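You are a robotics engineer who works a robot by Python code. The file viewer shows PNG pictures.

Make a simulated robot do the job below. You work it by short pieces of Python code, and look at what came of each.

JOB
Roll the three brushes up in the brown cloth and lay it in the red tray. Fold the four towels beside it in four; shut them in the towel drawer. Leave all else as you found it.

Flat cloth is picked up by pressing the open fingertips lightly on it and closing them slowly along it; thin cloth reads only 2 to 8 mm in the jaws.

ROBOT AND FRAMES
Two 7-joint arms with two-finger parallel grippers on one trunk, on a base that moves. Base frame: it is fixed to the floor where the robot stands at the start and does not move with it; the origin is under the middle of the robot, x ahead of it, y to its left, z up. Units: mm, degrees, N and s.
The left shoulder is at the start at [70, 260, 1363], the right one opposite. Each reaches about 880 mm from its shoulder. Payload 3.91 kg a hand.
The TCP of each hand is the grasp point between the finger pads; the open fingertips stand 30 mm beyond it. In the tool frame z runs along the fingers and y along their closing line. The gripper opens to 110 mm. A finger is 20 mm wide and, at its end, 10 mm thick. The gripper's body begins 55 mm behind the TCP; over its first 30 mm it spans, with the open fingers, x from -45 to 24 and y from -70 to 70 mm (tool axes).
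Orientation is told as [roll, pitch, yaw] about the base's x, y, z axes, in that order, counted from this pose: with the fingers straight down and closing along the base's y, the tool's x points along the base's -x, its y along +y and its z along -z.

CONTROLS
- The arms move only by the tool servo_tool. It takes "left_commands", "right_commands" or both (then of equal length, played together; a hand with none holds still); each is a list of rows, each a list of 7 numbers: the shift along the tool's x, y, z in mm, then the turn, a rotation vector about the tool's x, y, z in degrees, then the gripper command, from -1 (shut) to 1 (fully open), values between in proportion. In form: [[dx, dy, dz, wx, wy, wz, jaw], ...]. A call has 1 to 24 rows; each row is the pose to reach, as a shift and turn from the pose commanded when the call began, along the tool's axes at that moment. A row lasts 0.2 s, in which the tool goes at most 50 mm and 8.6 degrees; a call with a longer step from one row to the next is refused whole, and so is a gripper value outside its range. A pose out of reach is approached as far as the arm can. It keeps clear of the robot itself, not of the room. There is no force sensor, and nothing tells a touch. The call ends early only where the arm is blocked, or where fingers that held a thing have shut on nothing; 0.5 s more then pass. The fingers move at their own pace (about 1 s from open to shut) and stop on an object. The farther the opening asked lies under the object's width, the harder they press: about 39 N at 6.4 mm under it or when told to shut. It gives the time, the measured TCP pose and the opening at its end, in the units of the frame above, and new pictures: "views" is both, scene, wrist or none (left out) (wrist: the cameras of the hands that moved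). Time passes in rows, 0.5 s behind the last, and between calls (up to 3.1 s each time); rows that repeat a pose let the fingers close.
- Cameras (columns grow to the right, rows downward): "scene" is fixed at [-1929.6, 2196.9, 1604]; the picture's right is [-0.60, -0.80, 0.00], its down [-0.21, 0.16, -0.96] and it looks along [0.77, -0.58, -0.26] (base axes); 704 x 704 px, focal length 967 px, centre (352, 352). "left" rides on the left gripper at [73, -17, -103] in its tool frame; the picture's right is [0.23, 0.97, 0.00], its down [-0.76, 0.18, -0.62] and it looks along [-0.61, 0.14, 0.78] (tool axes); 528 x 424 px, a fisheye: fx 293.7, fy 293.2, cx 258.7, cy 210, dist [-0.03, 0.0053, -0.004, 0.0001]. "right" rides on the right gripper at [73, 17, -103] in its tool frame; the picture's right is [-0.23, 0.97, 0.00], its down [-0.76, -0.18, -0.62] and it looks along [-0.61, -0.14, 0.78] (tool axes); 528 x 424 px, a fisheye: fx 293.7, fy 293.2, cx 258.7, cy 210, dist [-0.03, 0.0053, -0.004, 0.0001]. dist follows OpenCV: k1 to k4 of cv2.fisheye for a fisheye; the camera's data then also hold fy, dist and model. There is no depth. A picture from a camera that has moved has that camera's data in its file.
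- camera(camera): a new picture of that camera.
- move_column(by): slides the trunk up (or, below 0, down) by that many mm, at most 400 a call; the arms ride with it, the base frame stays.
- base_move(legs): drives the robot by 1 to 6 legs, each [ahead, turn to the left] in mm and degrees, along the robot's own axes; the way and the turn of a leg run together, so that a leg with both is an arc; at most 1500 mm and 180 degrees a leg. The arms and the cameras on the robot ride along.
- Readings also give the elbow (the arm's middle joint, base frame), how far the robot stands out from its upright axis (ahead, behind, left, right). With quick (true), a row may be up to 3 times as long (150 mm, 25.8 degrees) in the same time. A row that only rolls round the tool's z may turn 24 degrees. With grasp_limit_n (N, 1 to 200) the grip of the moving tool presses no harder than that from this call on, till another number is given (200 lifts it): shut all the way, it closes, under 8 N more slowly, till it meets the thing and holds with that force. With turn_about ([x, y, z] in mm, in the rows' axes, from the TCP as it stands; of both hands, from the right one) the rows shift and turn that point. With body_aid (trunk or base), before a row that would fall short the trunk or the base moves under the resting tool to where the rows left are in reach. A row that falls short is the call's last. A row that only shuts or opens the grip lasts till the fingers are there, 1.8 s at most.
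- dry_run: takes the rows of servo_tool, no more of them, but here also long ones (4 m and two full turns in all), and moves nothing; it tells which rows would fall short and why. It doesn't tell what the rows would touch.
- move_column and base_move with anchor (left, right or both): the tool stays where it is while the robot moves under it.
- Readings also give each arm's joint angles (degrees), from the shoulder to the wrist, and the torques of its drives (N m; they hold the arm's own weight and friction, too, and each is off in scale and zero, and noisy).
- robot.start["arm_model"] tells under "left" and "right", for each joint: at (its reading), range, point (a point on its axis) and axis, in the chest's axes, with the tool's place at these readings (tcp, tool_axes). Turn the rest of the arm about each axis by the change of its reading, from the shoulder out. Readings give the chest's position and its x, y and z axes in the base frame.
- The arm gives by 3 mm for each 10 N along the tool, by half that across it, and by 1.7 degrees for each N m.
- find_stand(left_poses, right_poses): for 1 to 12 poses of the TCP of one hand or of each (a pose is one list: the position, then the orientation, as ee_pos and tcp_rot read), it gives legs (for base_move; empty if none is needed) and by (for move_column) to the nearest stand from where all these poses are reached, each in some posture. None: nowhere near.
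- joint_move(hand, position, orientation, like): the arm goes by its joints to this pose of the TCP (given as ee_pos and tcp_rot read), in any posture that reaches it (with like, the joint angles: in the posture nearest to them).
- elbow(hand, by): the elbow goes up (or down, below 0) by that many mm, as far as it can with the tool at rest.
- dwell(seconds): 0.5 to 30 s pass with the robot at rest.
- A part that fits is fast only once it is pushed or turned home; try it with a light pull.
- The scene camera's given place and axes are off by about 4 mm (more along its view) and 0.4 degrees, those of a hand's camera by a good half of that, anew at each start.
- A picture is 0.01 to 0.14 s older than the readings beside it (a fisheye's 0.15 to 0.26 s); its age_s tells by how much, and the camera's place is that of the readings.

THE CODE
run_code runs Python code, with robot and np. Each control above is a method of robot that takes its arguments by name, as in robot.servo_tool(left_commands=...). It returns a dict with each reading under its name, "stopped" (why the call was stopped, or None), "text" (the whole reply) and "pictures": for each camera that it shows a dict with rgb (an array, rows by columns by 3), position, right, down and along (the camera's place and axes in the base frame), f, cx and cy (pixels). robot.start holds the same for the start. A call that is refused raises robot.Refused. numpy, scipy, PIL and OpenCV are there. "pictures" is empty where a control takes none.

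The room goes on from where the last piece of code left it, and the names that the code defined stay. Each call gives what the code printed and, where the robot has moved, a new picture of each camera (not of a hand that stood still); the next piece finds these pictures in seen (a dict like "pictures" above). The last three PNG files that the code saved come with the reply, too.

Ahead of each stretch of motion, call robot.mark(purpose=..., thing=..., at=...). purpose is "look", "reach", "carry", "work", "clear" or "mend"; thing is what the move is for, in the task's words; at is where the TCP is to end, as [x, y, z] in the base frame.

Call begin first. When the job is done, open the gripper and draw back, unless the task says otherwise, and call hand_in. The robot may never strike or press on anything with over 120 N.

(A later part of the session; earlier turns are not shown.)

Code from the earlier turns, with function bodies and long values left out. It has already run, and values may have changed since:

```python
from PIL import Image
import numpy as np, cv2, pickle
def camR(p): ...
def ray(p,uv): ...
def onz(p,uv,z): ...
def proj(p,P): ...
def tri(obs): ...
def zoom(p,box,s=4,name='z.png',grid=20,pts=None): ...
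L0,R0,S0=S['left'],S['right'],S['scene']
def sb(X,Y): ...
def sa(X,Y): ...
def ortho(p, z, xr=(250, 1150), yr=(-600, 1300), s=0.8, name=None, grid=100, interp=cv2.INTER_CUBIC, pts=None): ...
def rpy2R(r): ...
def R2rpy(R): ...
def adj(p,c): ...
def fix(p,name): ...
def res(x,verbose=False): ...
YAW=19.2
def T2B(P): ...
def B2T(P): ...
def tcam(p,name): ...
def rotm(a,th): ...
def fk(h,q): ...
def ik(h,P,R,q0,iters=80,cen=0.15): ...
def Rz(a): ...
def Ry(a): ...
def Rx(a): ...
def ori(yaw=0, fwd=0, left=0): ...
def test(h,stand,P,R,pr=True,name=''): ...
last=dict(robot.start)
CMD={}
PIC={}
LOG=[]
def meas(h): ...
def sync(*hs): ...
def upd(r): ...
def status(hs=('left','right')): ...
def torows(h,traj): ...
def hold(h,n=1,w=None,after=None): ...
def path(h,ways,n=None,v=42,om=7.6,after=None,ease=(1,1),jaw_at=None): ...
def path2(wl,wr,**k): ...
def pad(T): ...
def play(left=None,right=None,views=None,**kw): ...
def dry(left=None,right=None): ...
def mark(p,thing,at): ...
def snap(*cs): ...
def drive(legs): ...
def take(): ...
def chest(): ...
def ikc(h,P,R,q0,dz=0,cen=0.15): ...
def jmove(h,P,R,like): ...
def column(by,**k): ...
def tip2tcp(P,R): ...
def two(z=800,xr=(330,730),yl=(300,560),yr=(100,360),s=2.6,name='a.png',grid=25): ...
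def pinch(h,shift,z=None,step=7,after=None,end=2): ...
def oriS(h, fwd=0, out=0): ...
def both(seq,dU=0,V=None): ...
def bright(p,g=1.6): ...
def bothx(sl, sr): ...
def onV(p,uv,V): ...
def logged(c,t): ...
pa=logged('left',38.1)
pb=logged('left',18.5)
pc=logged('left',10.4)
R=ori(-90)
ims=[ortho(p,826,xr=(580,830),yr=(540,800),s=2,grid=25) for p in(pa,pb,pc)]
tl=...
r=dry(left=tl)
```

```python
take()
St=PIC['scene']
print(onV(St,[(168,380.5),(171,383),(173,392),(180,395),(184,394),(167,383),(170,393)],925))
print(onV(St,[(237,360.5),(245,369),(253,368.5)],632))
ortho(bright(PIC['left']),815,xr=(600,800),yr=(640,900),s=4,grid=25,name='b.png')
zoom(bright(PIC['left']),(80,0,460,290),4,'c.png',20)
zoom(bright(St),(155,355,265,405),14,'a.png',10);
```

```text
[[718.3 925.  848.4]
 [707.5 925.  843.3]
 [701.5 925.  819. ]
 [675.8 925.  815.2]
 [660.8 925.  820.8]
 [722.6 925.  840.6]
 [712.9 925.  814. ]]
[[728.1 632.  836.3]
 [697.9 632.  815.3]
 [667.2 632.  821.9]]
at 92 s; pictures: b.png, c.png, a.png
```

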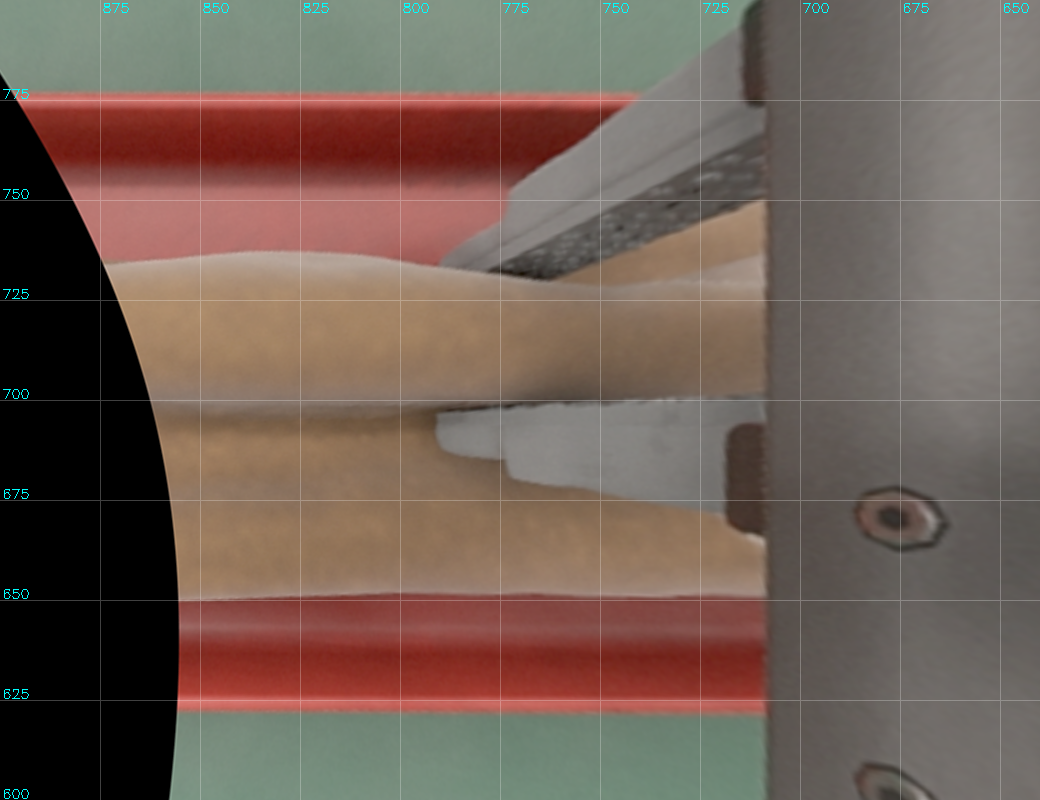

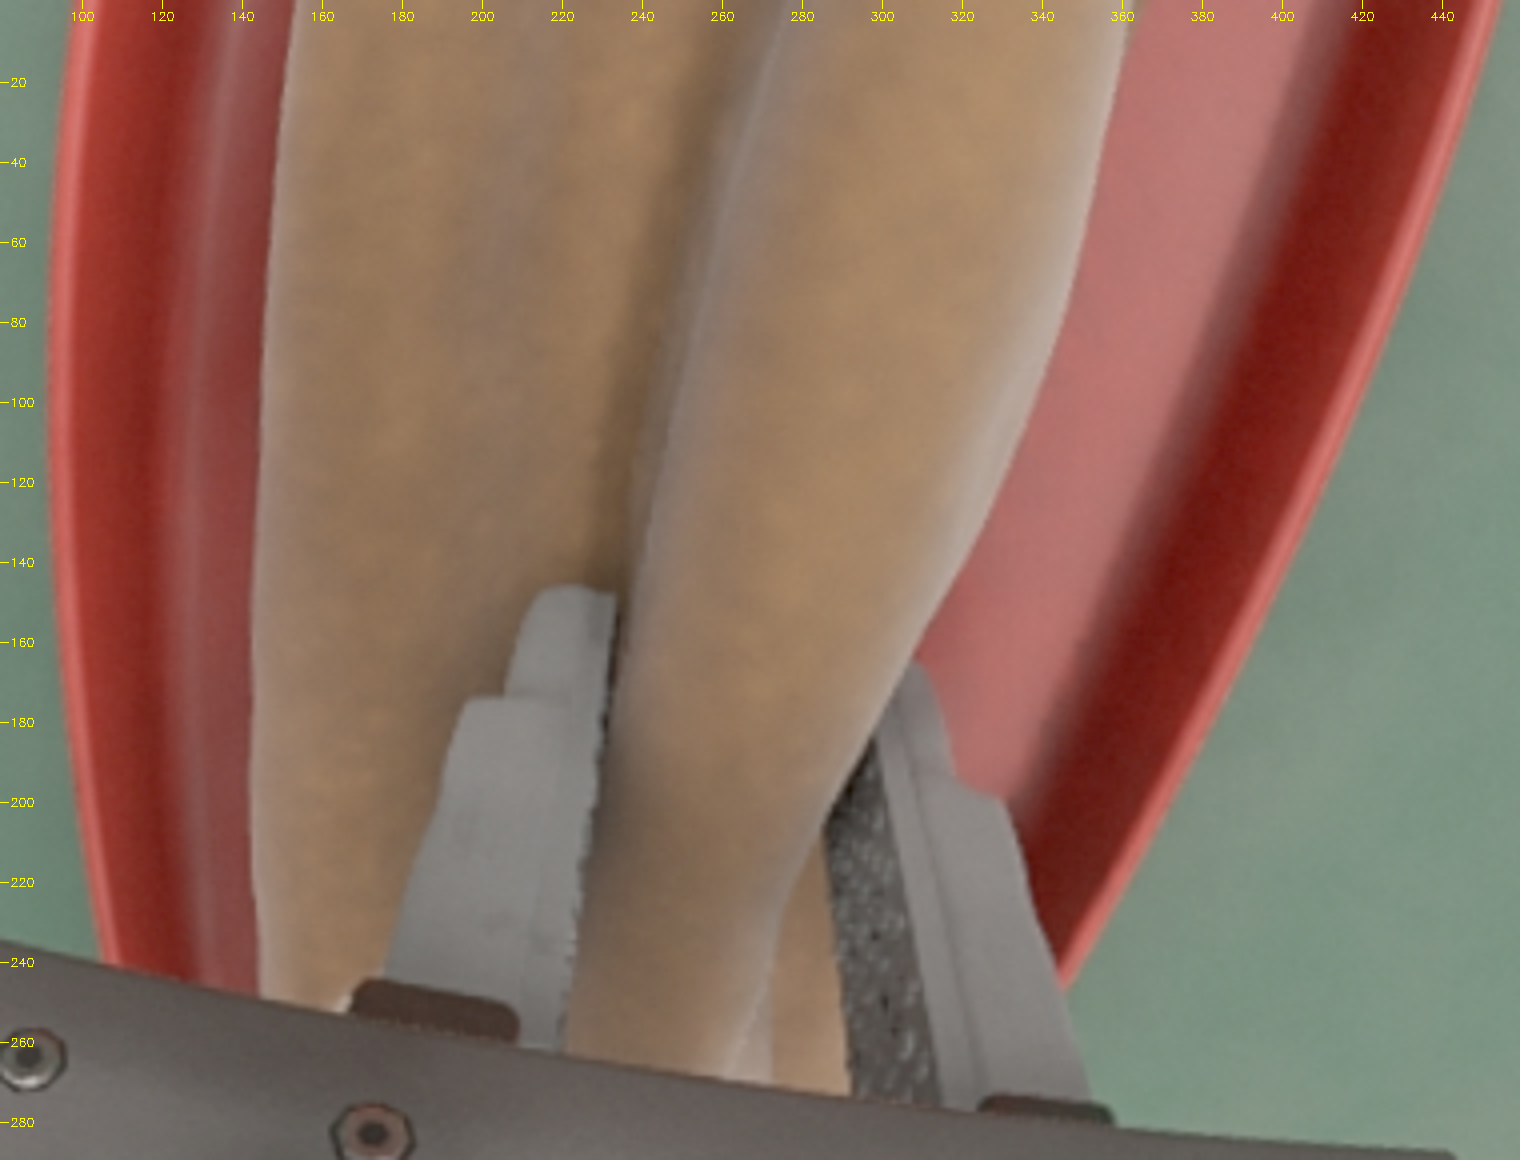

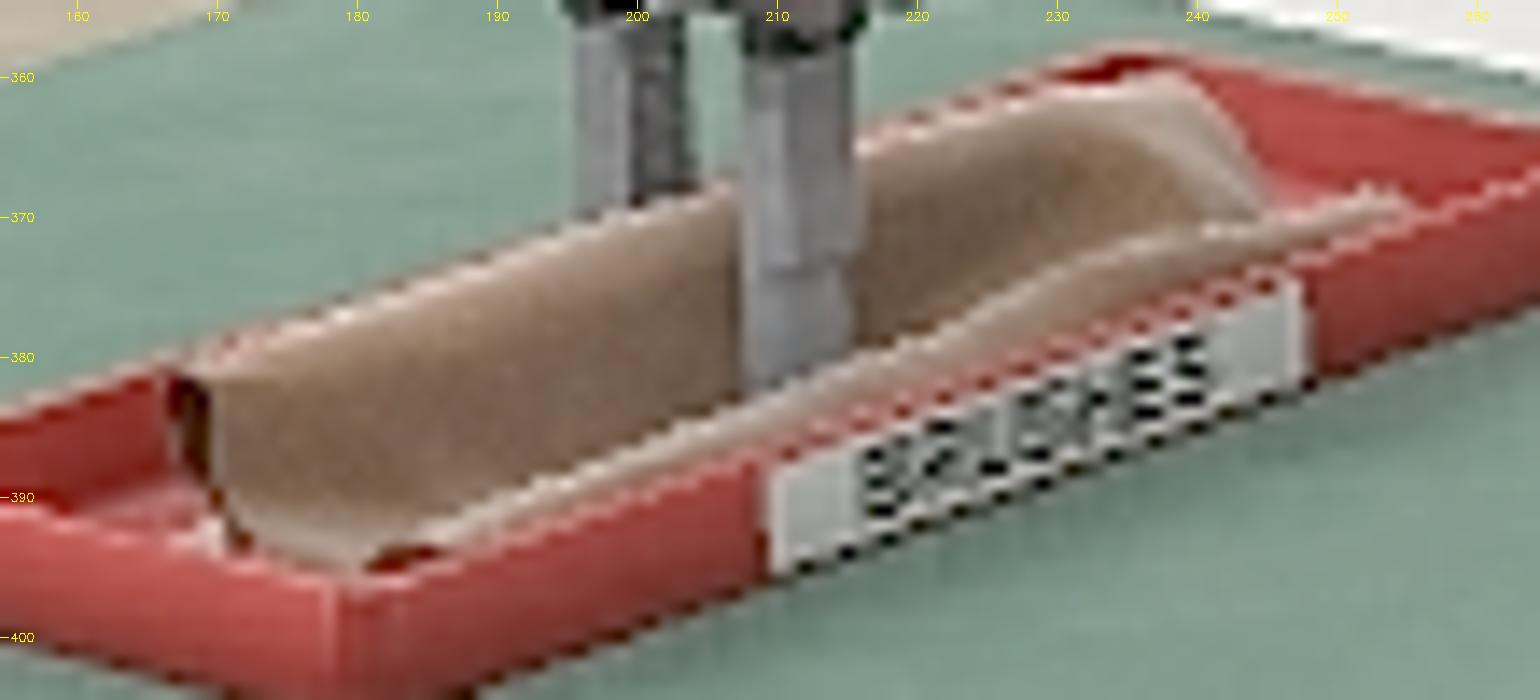

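```python
mark('clear','rolled brown cloth',(690,700,930))
R=CMD['left'][1]
tl=path('left',[((709,779,847),None,40)],n=2)
tl+=path('left',[((703,779,872),None,52),((700,775,915),None,52),((690,740,945),None,40)],after=tl,v=24,ease=(0,1))
play(left=tl,grasp_limit_n=200)
Rr=oriS('right',8,33)
tr=path('right',[((655,520,890),Rr,60)],v=42)
r=dry(right=tr)
if 'every row' in r['text']:
    mark('look','rolled brown cloth',(655,520,890))
    play(right=tr); status()
snap('scene'); zoom(PIC['scene'],(130,340,290,420),9,'a.png',10);
```

```text
every row is in reach
t=96.5 stopped=None base U,V,hd=67,311,0.3 chest z=1267.6
  left [692.  739.  944.8] d [ 2.  -1.  -0.2] rpy [  0.    0.1 -90.3] w 41.1 q [  95   35 -120   60  -68   17   27] elb [ 465  770 1283] tq [22.5, -0.12, 5.46, -2.83, -0.16, 0.2, -0.08]
  right [652.9 521.6 889.9] d [-2.1  1.6 -0.1] rpy [ -9.9 -32.5  95.7] w 59.6 q [  79  -18 -110   45  -37   10   67] elb [ 483  198 1188] tq [22.52, -4.14, 6.54, -2.03, 1.31, 0.0, -0.02]
at 97 s; pictures: scene, right, left, a.png
```

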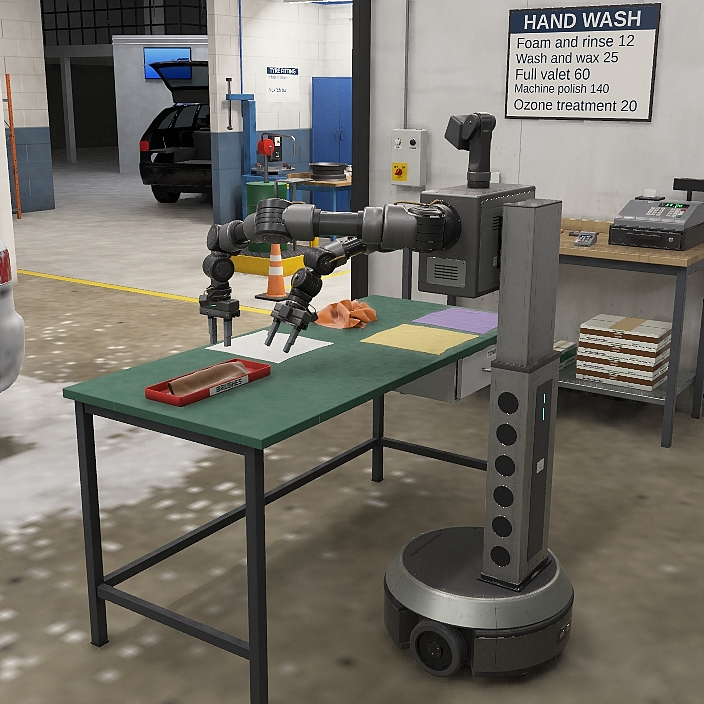

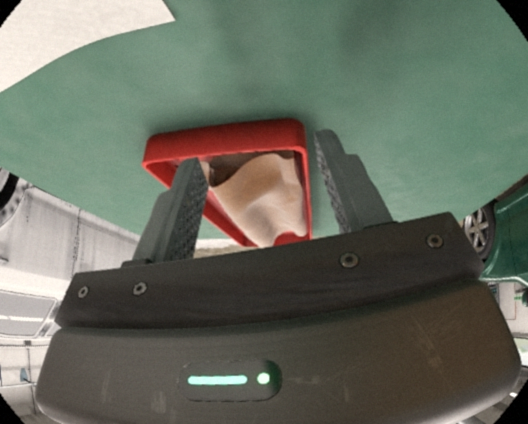

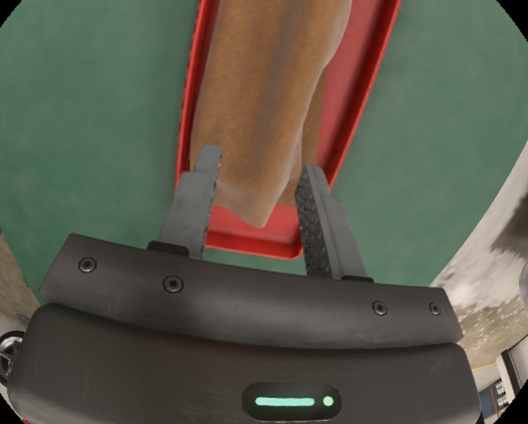

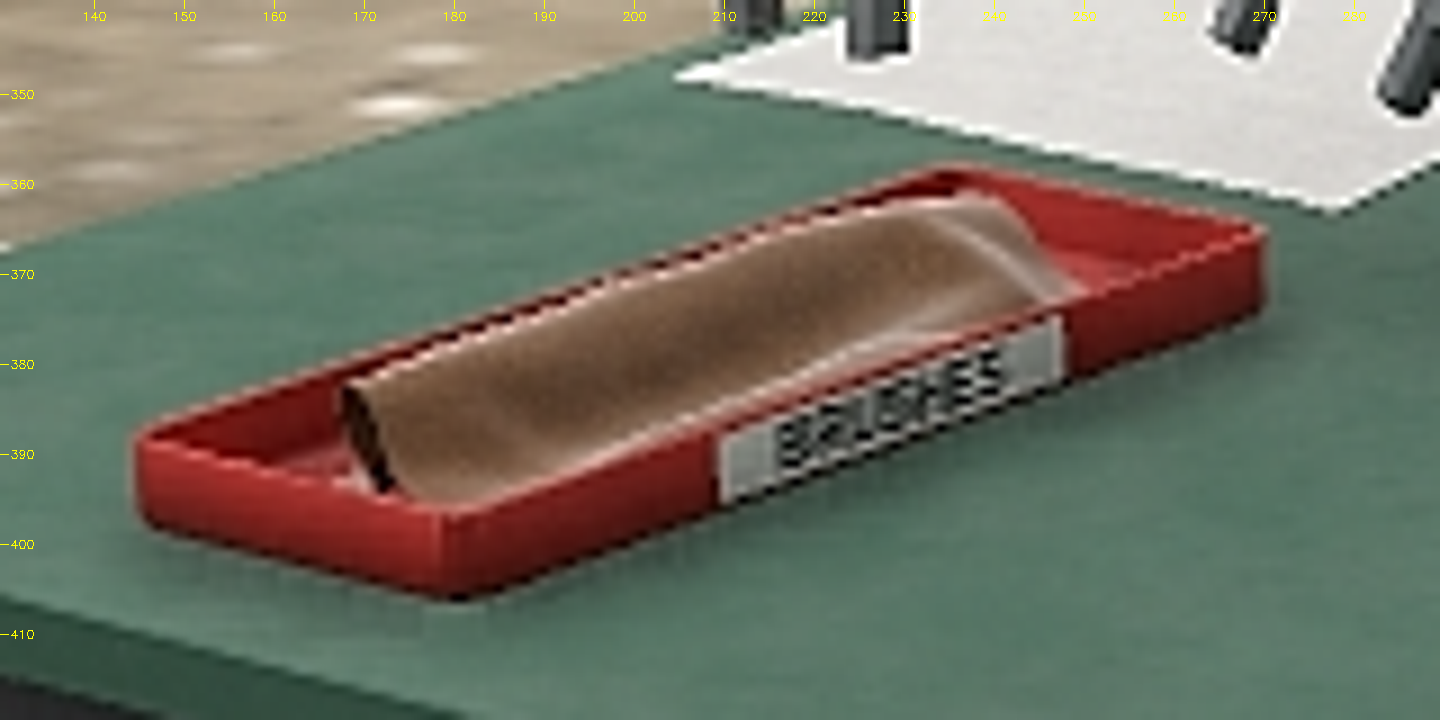

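```python
take()
def avg(c,n=4):
    ps=[robot.camera(camera=c)['pictures'][c] for _ in range(n)]
    p=dict(ps[-1]); p['rgb']=np.mean([q['rgb'] for q in ps],0).round().astype(np.uint8); PIC[c]=tcam(p,c); return PIC[c]
pr=avg('right')
im=zoom(bright(pr,2),(170,130,330,255),9,None,10); Image.fromarray(im[::-1,::-1]).save('a.png')
ortho(bright(PIC['left']),812,xr=(600,800),yr=(570,880),s=4,grid=25,name='b.png');
```

```text
at 97 s; pictures: a.png, b.png
```

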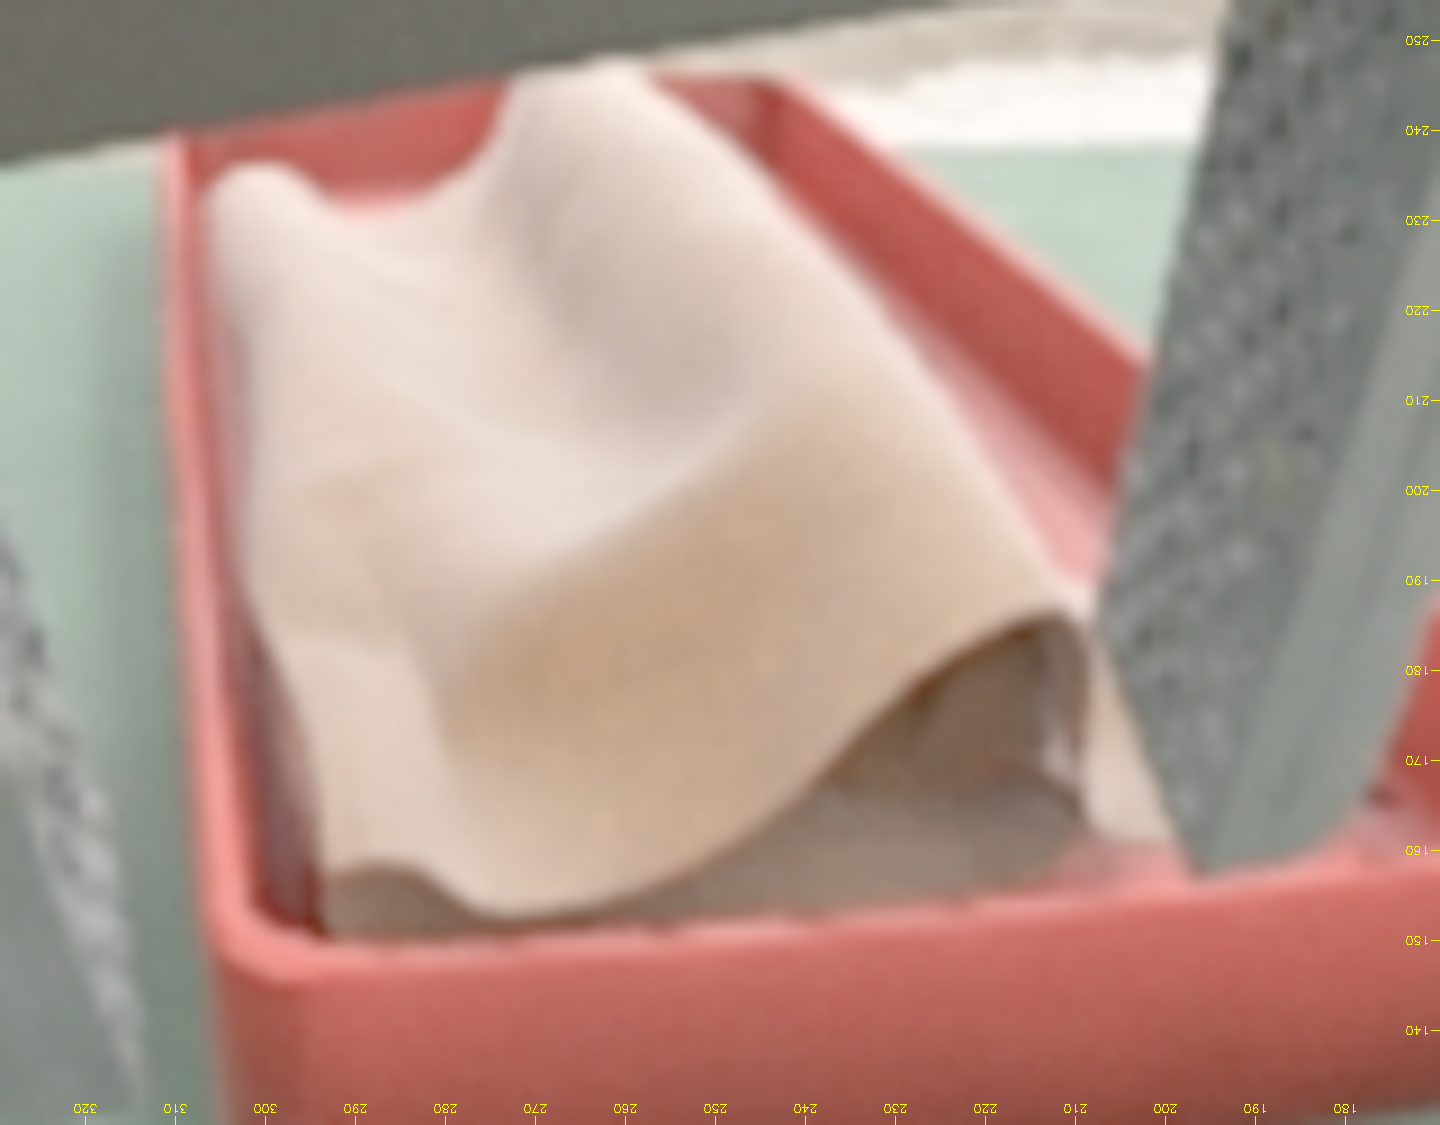

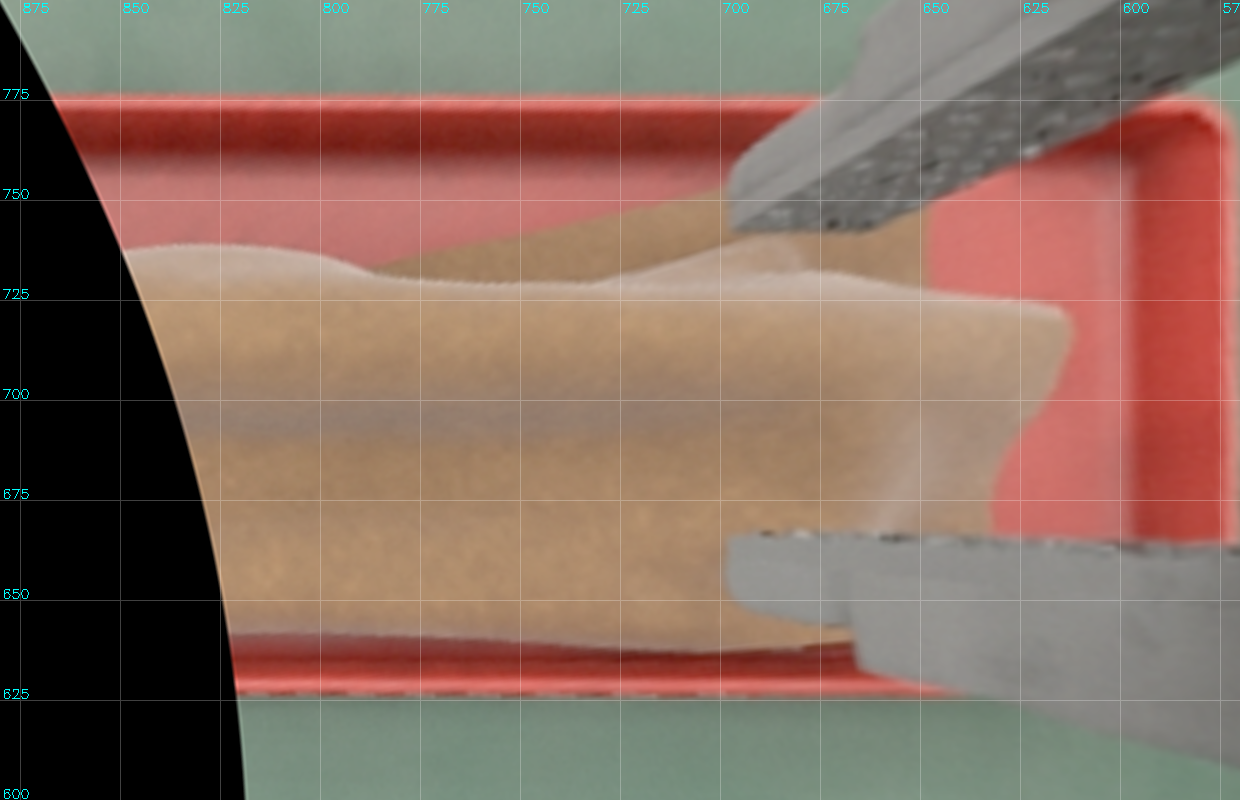

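```python
print(onV(pr,[(212,186),(209,175),(213,170),(225,180),(240,165),(272,153),(287,158),(294,155),(208,163),(200,161)],630))
S0t=tcam(S0,'scene')
print('legs',onz(S0t,[(99,646.5),(378,482)],0))
mark('mend','rolled brown cloth',(712,893,925))
tl,tr=path2([((67+540,311+235,935),oriS('left',0,8),64)],[((67+540,311-20,935),oriS('right',0,8),64)],v=42)
r=dry(left=tl,right=tr)
if 'every row' in r['text']:
    play(left=tl,right=tr)
    def goto(U,V):
        x,y,hd=last['robot x, y, heading']; b=B2T([x,y,0]); d=np.array([U,V])-b[:2]; a=np.degrees(np.arctan2(d[1],d[0])); s=1
        if abs(a)>95: a-=180*np.sign(a); s=-1
        return drive([[0,float(a-(hd-YAW))],[float(s*np.linalg.norm(d)),0],[0,float(-a)]])
    goto(170,670); status()
```

```text
[[716.5 630.  839.3]
 [720.2 630.  828.4]
 [716.8 630.  823.8]
 [704.9 630.  834.4]
 [692.1 630.  821. ]
 [663.9 630.  811.4]
 [650.9 630.  817.2]
 [644.8 630.  814.7]
 [722.3 630.  816.3]
 [730.4 630.  813.4]]
legs [[ 961.9 1019.3    0. ]
 [ 964.9 -518.2    0. ]]
every row is in reach
t=107.8 stopped=None base U,V,hd=169,670,0.3 chest z=1269.0
  left [704.4 904.3 935. ] d [0. 0. 0.] rpy [ -0.1  -8.  -89.9] w 64.0 q [  90   34 -106   95  -68    3   61] elb [ 565 1121 1262] tq [20.41, 0.07, 7.57, -0.35, 0.06, 0.23, -0.08]
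  right [704.4 650.3 935.4] d [0. 0. 0.] rpy [-0.1 -7.9 90.5] w 62.5 q [  93    5 -111   84  -62    6   80] elb [ 621  408 1278] tq [23.64, -0.43, 8.02, -1.47, 0.32, -0.02, 0.0]
at 108 s; pictures: scene, right, left
```

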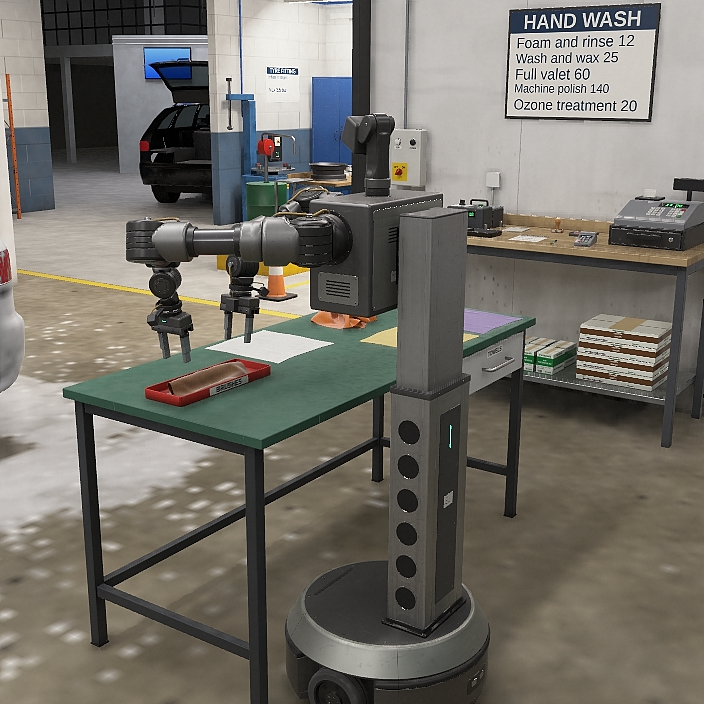

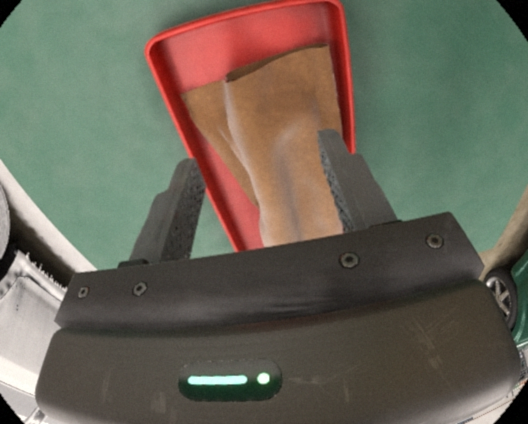

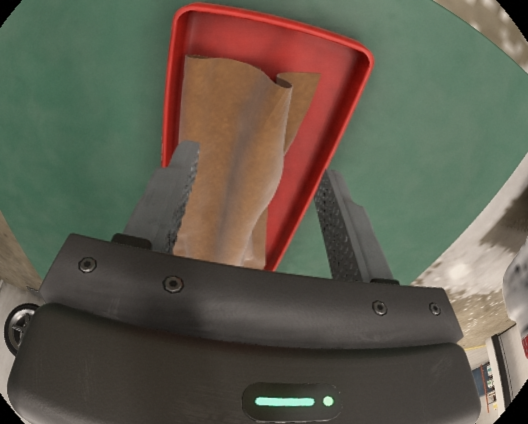

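```python
take(); status()
pl=avg('left'); pr=avg('right')
a=ortho(bright(pl),812,xr=(610,790),yr=(770,980),s=4,grid=25);b=ortho(bright(pr),812,xr=(610,790),yr=(580,790),s=4,grid=25)
Image.fromarray(np.hstack([a,b])).save('a.png')
a=zoom(bright(pl,2),(160,20,350,280),4,None,20);b=zoom(bright(pr,2),(170,10,360,270),4,None,20)
Image.fromarray(np.hstack([a,b])).save('b.png')
```

```text
t=107.8 stopped=None base U,V,hd=169,670,0.3 chest z=1269.0
  left [704.4 904.3 935. ] d [0. 0. 0.] rpy [ -0.1  -8.  -89.9] w 64.0 q [  90   34 -106   95  -68    3   61] elb [ 565 1121 1262] tq [20.41, 0.07, 7.57, -0.35, 0.06, 0.23, -0.08]
  right [704.4 650.3 935.4] d [0. 0. 0.] rpy [-0.1 -7.9 90.5] w 62.5 q [  93    5 -111   84  -62    6   80] elb [ 621  408 1278] tq [23.64, -0.43, 8.02, -1.47, 0.32, -0.02, 0.0]
at 108 s; pictures: a.png, b.png
```

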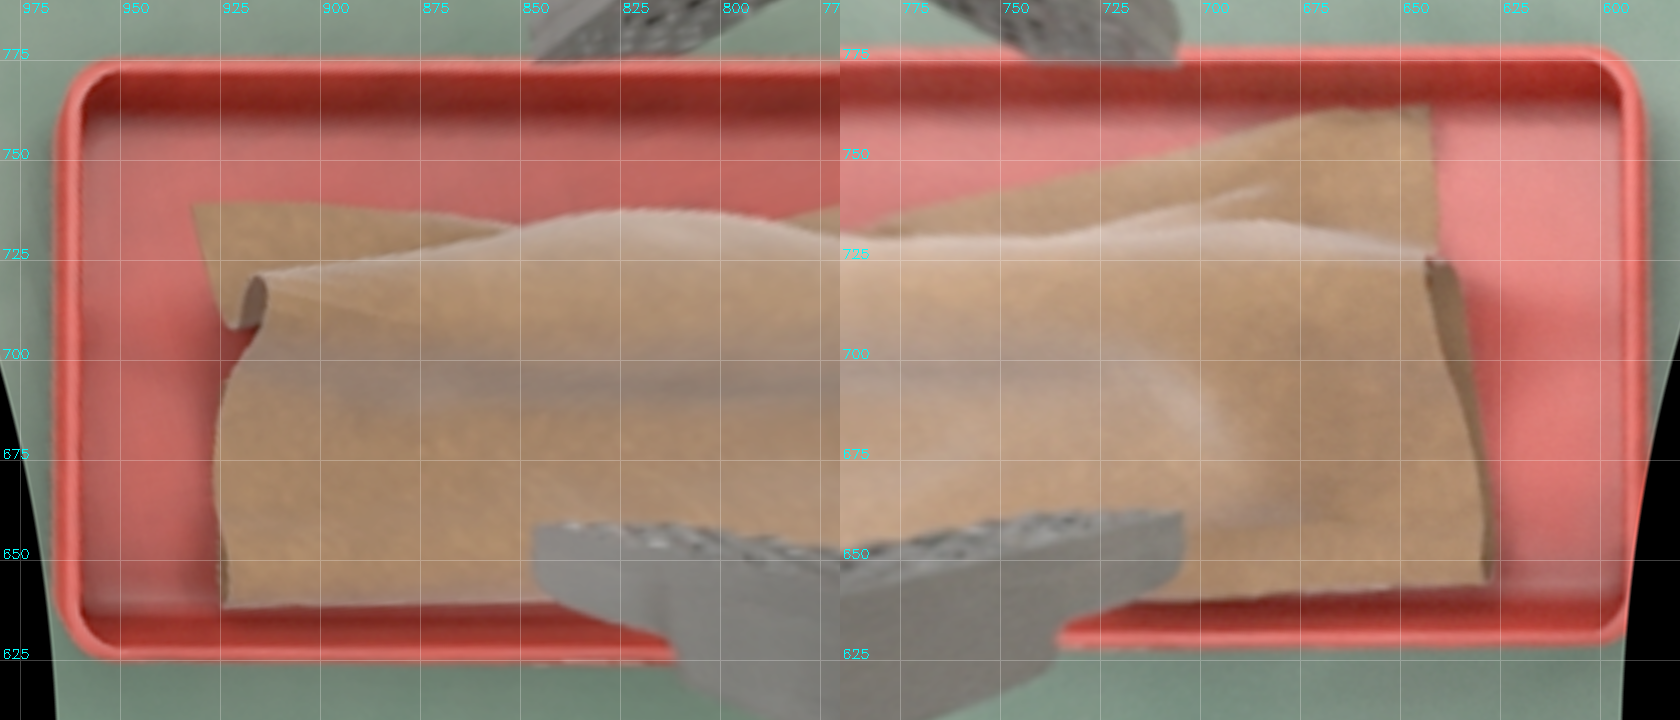

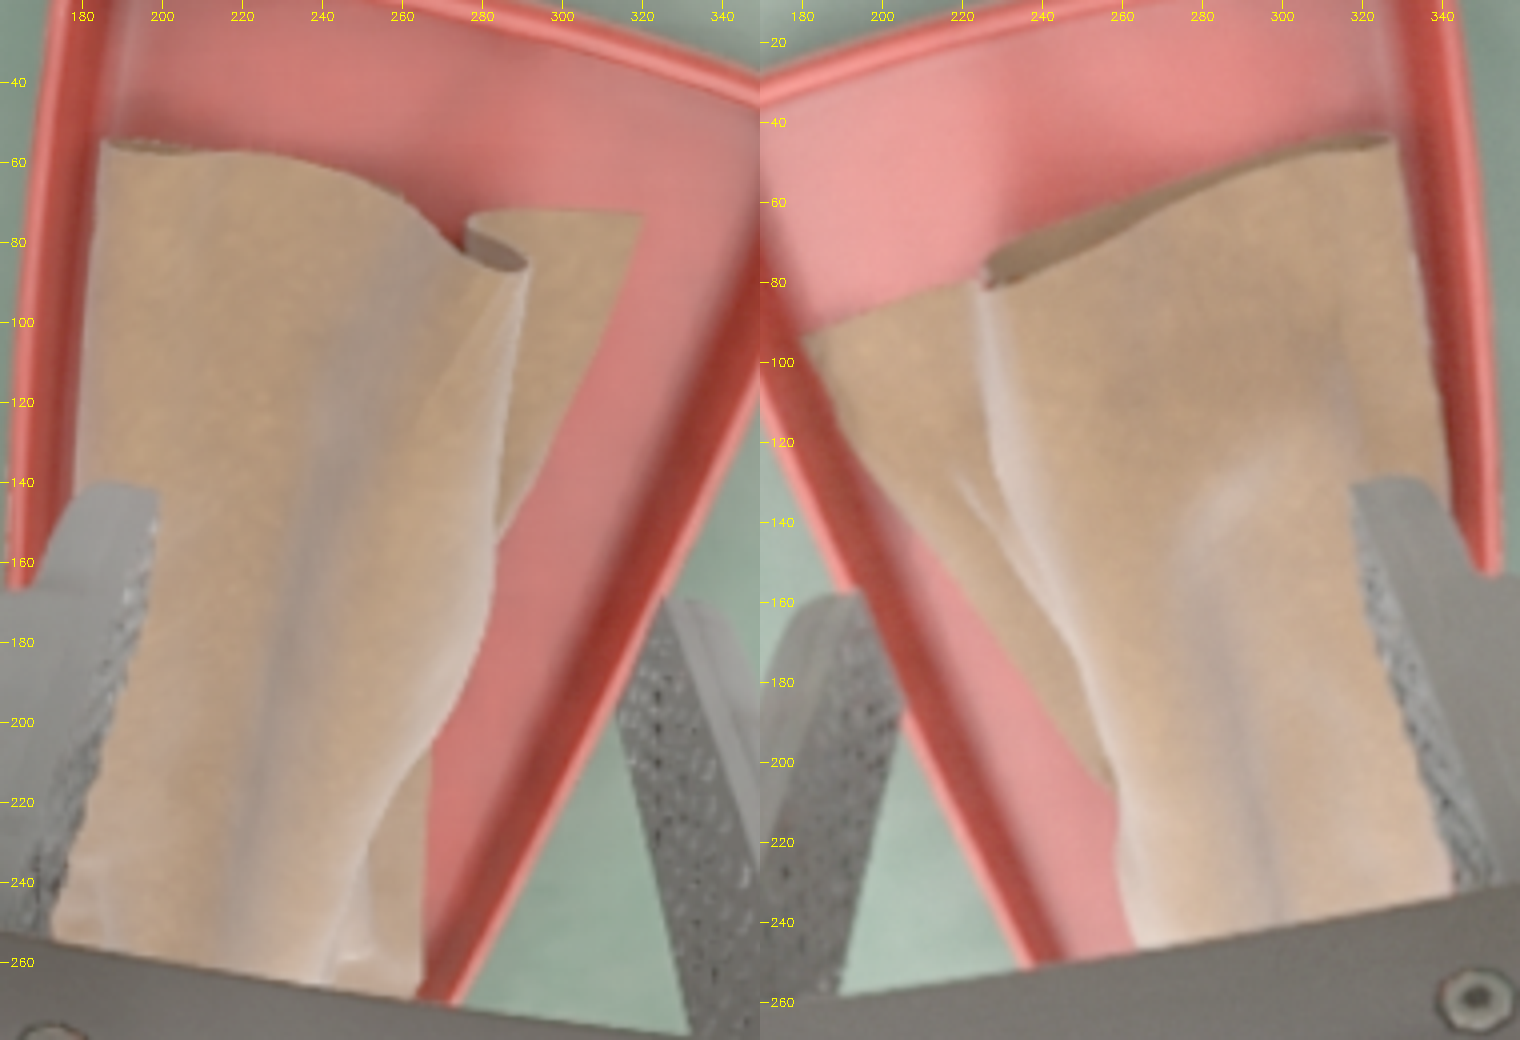

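```python
tl,tr=path2(*bothx([(708,912,862,0,32,60)],[(710,648,862,0,30,60)]),v=25)
r=dry(left=tl,right=tr)
if 'every row' in r['text']:
    mark('mend','rolled brown cloth',(708,928,887))
    play(left=tl,right=tr); status()
    pl=avg('left'); pr=avg('right')
    a=zoom(bright(pl,2.2),(150,60,370,260),4,None,20);b=zoom(bright(pr,2.2),(160,50,380,250),4,None,20)
    Image.fromarray(np.hstack([a,b])).save('b.png')
```

```text
every row is in reach
t=109.2 stopped=None base U,V,hd=169,670,0.3 chest z=1269.0
  left [708.4 928.8 888.1] d [0.4 0.9 0.7] rpy [  0.2 -31.8 -90.2] w 61.0 q [  78   45 -101   87  -49   16   42] elb [ 514 1181 1204] tq [19.51, 2.6, 8.11, 0.78, 0.53, 0.39, -0.01]
  right [710.2 633.4 888.4] d [0.2 0.4 0.4] rpy [ -0.1 -29.9  90.2] w 59.6 q [  81   20 -107   87  -42    5   67] elb [ 601  309 1206] tq [22.1, -0.92, 9.09, -1.13, 1.09, 0.16, 0.01]
at 109 s; pictures: scene, right, left, b.png
```

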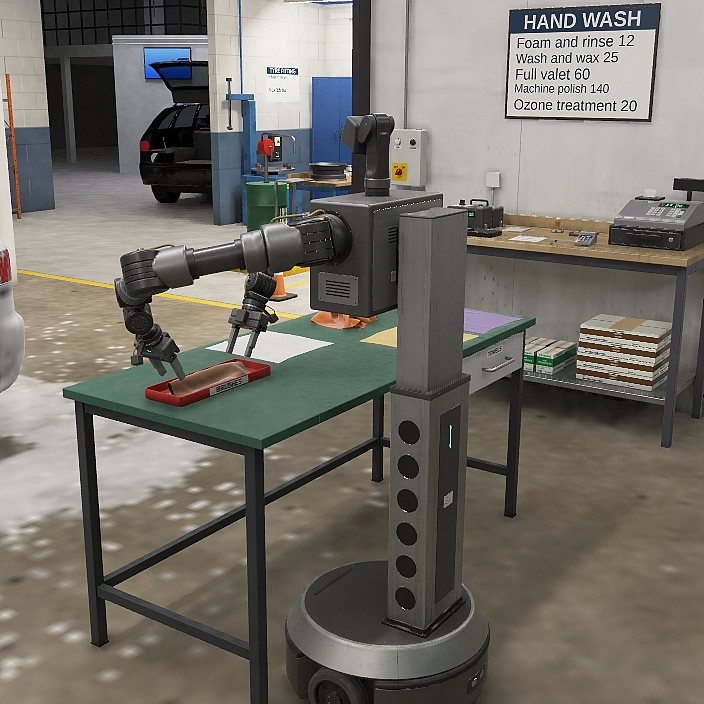

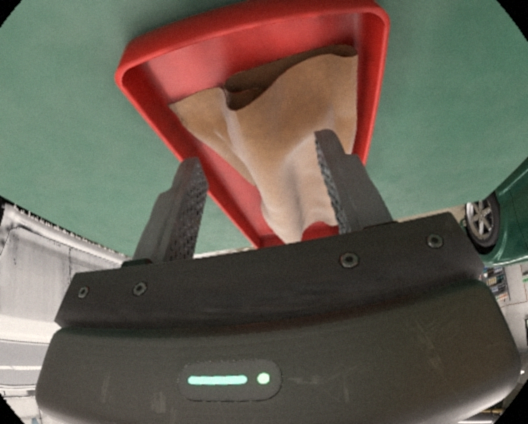

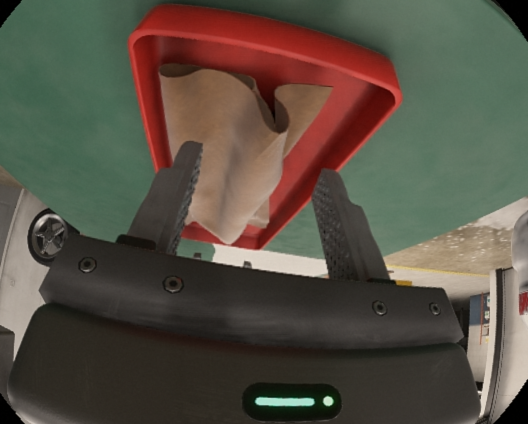

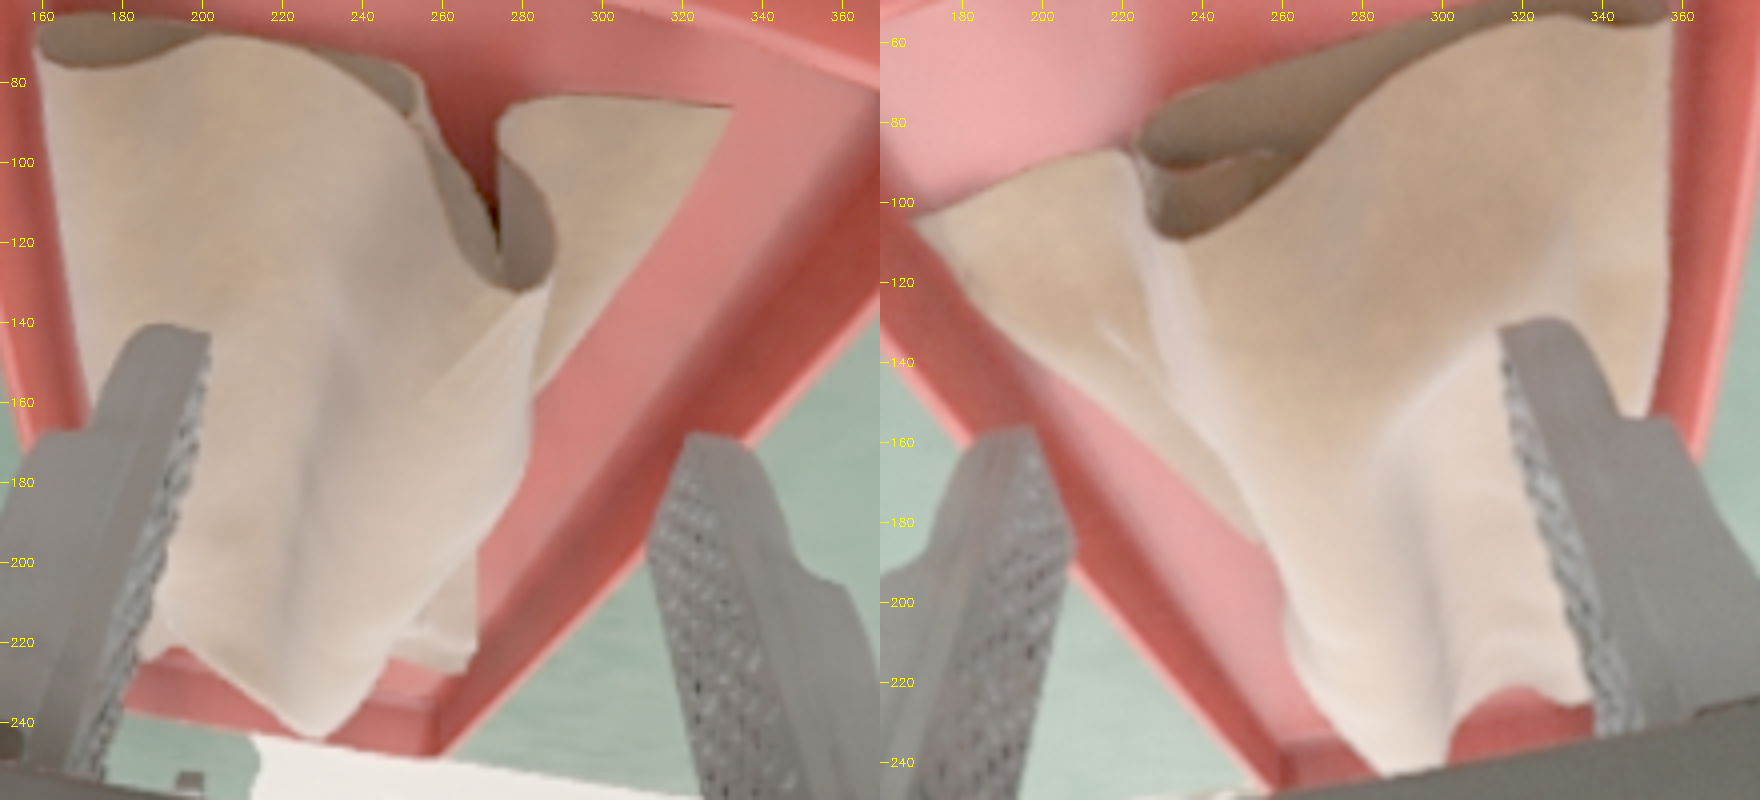

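```python
print(onV(pl,[(253,78),(251,88),(276,132),(274,95),(332,86),(158,68)],922))
print(onV(pr,[(225,86),(257,88),(232,109),(222,86),(168,103),(356,52)],634))
tl,tr=path2(*bothx([(707,905,848,0,20,58),(706,897,808.5,0,12,58)],[(721,654,848,0,20,50),(721,661,808.5,0,12,50)]),v=14)
tl+=pinch('left',[-24,0,0],after=tl,step=9); tr+=pinch('right',[-19,0,0],after=tr,step=7.5)
r=dry(left=tl,right=tr)
if 'every row' in r['text']:
    mark('mend','rolled brown cloth',(682,903,838))
    play(left=tl,right=tr); status()
    snap('scene'); zoom(PIC['scene'],(130,340,290,420),9,'a.png',10);
```

```text
[[694.3 922.  805.6]
 [694.3 922.  814.3]
 [711.5 922.  842.1]
 [708.  922.  815.9]
 [744.5 922.  794.6]
 [637.1 922.  809.7]]
[[722.3 634.  818.5]
 [704.8 634.  826.3]
 [719.4 634.  837.6]
 [724.1 634.  817.9]
 [757.6 634.  819.1]
 [643.6 634.  809.1]]
every row is in reach
t=112.0 stopped=None base U,V,hd=169,670,0.3 chest z=1268.6
  left [682.6 903.2 838.4] d [ 0.6 -0.1  0.6] rpy [  0.2 -11.9 -90. ] w 3.3 q [  79   35 -107   92  -57   -3   54] elb [ 552 1128 1195] tq [18.74, 1.8, 6.33, 0.71, -0.13, 0.33, -0.03]
  right [701.9 655.2 838.7] d [-0.1  0.4  0.9] rpy [  0.  -12.2  90.2] w 3.0 q [  82    5 -114   77  -53    1   73] elb [ 615  406 1202] tq [22.12, -1.49, 7.05, -1.45, 0.23, 0.04, 0.03]
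at 112 s; pictures: scene, right, left, a.png
```

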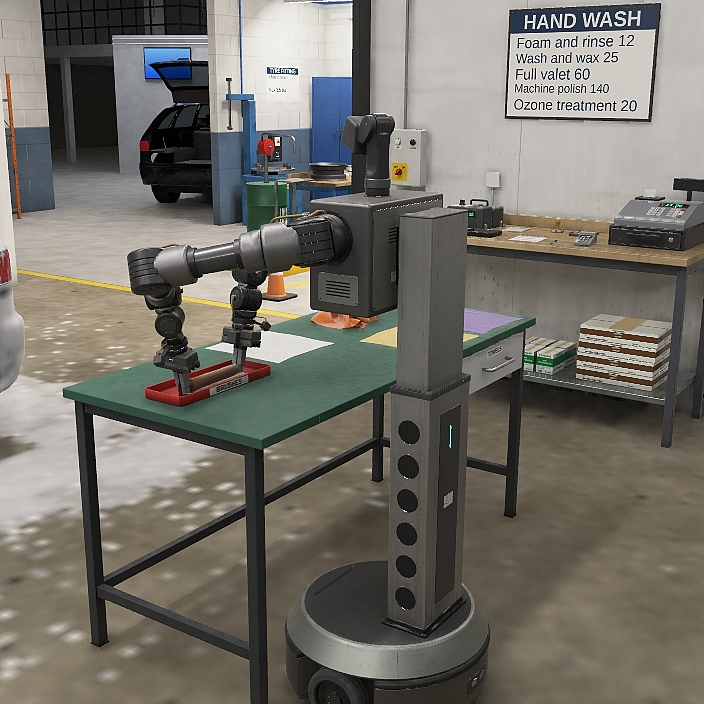

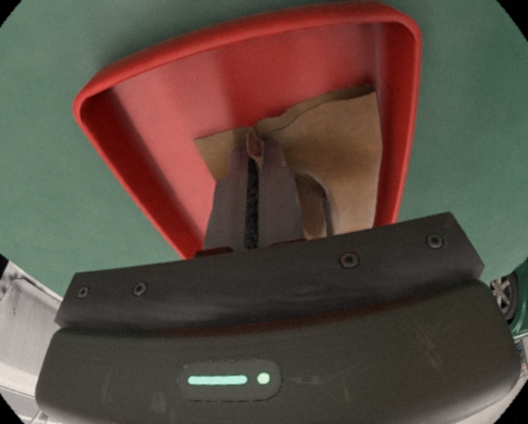

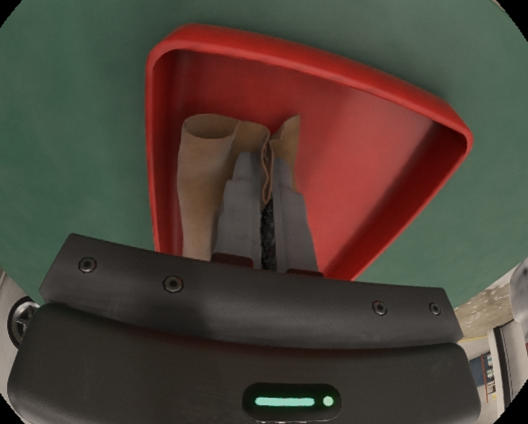

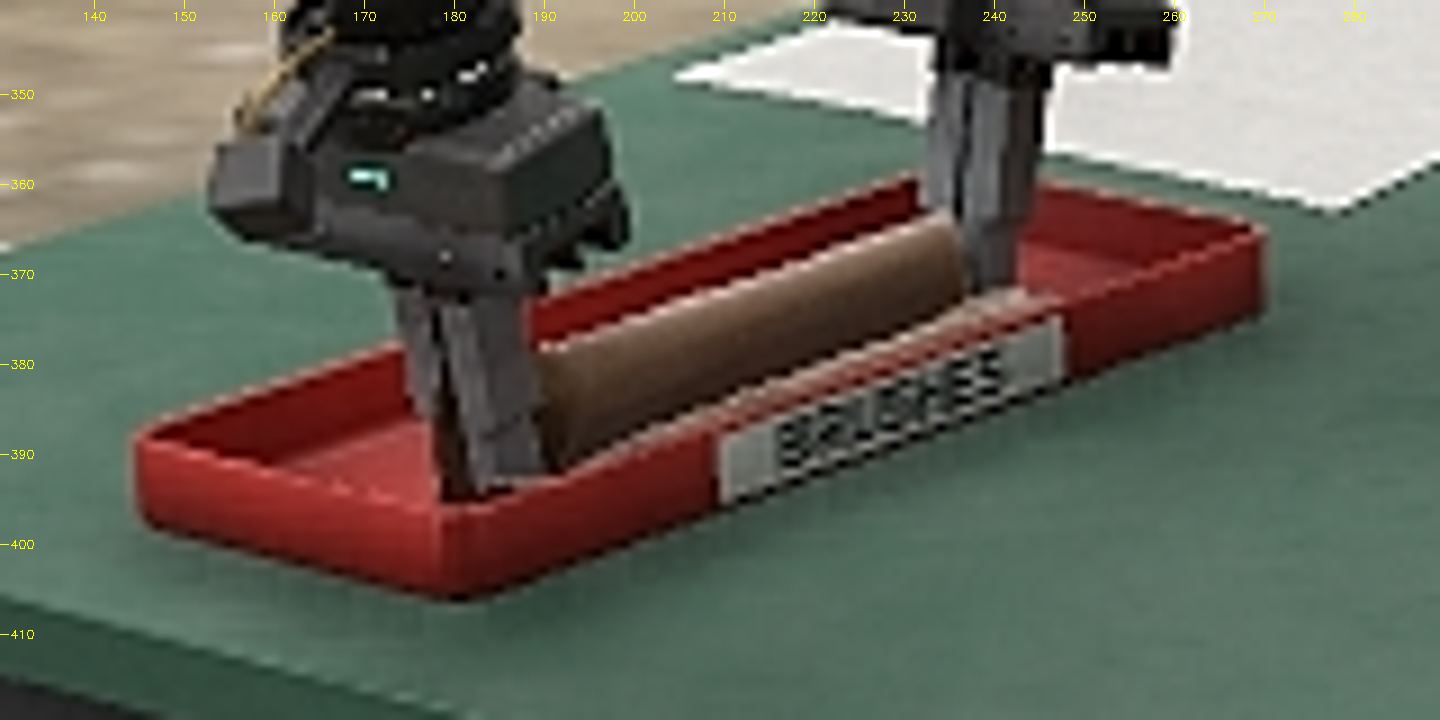

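```python
tl,tr=path2(*bothx([(697,897,817,0,12),(720,897,833,0,12),(747,897,834,-6,12)],[(717,661,817,0,12),(740,661,833,0,12),(765,661,834,-6,12)]),v=12)
r=dry(left=tl,right=tr)
if 'every row' in r['text']:
    play(left=tl,right=tr); status()
    snap('scene'); zoom(PIC['scene'],(130,340,290,420),9,'a.png',10);
```

```text
every row is in reach
t=113.9 stopped=None base U,V,hd=169,670,0.3 chest z=1268.6
  left [749.9 904.1 863.2] d [-0.1  0.8  0. ] rpy [ -5.9 -12.1 -88.9] w 3.3 q [  82   26 -108   68  -64   14   44] elb [ 585 1070 1212] tq [23.72, 1.04, 6.31, -0.57, 0.04, 0.24, -0.07]
  right [767.9 655.2 863.8] d [-0.2  0.4  0.6] rpy [  6.  -11.9  88.8] w 3.0 q [  84   -4 -117   49  -57   23   61] elb [ 612  465 1213] tq [24.53, -2.29, 5.32, -3.1, 0.38, 0.15, 0.09]
at 114 s; pictures: scene, right, left, a.png
```

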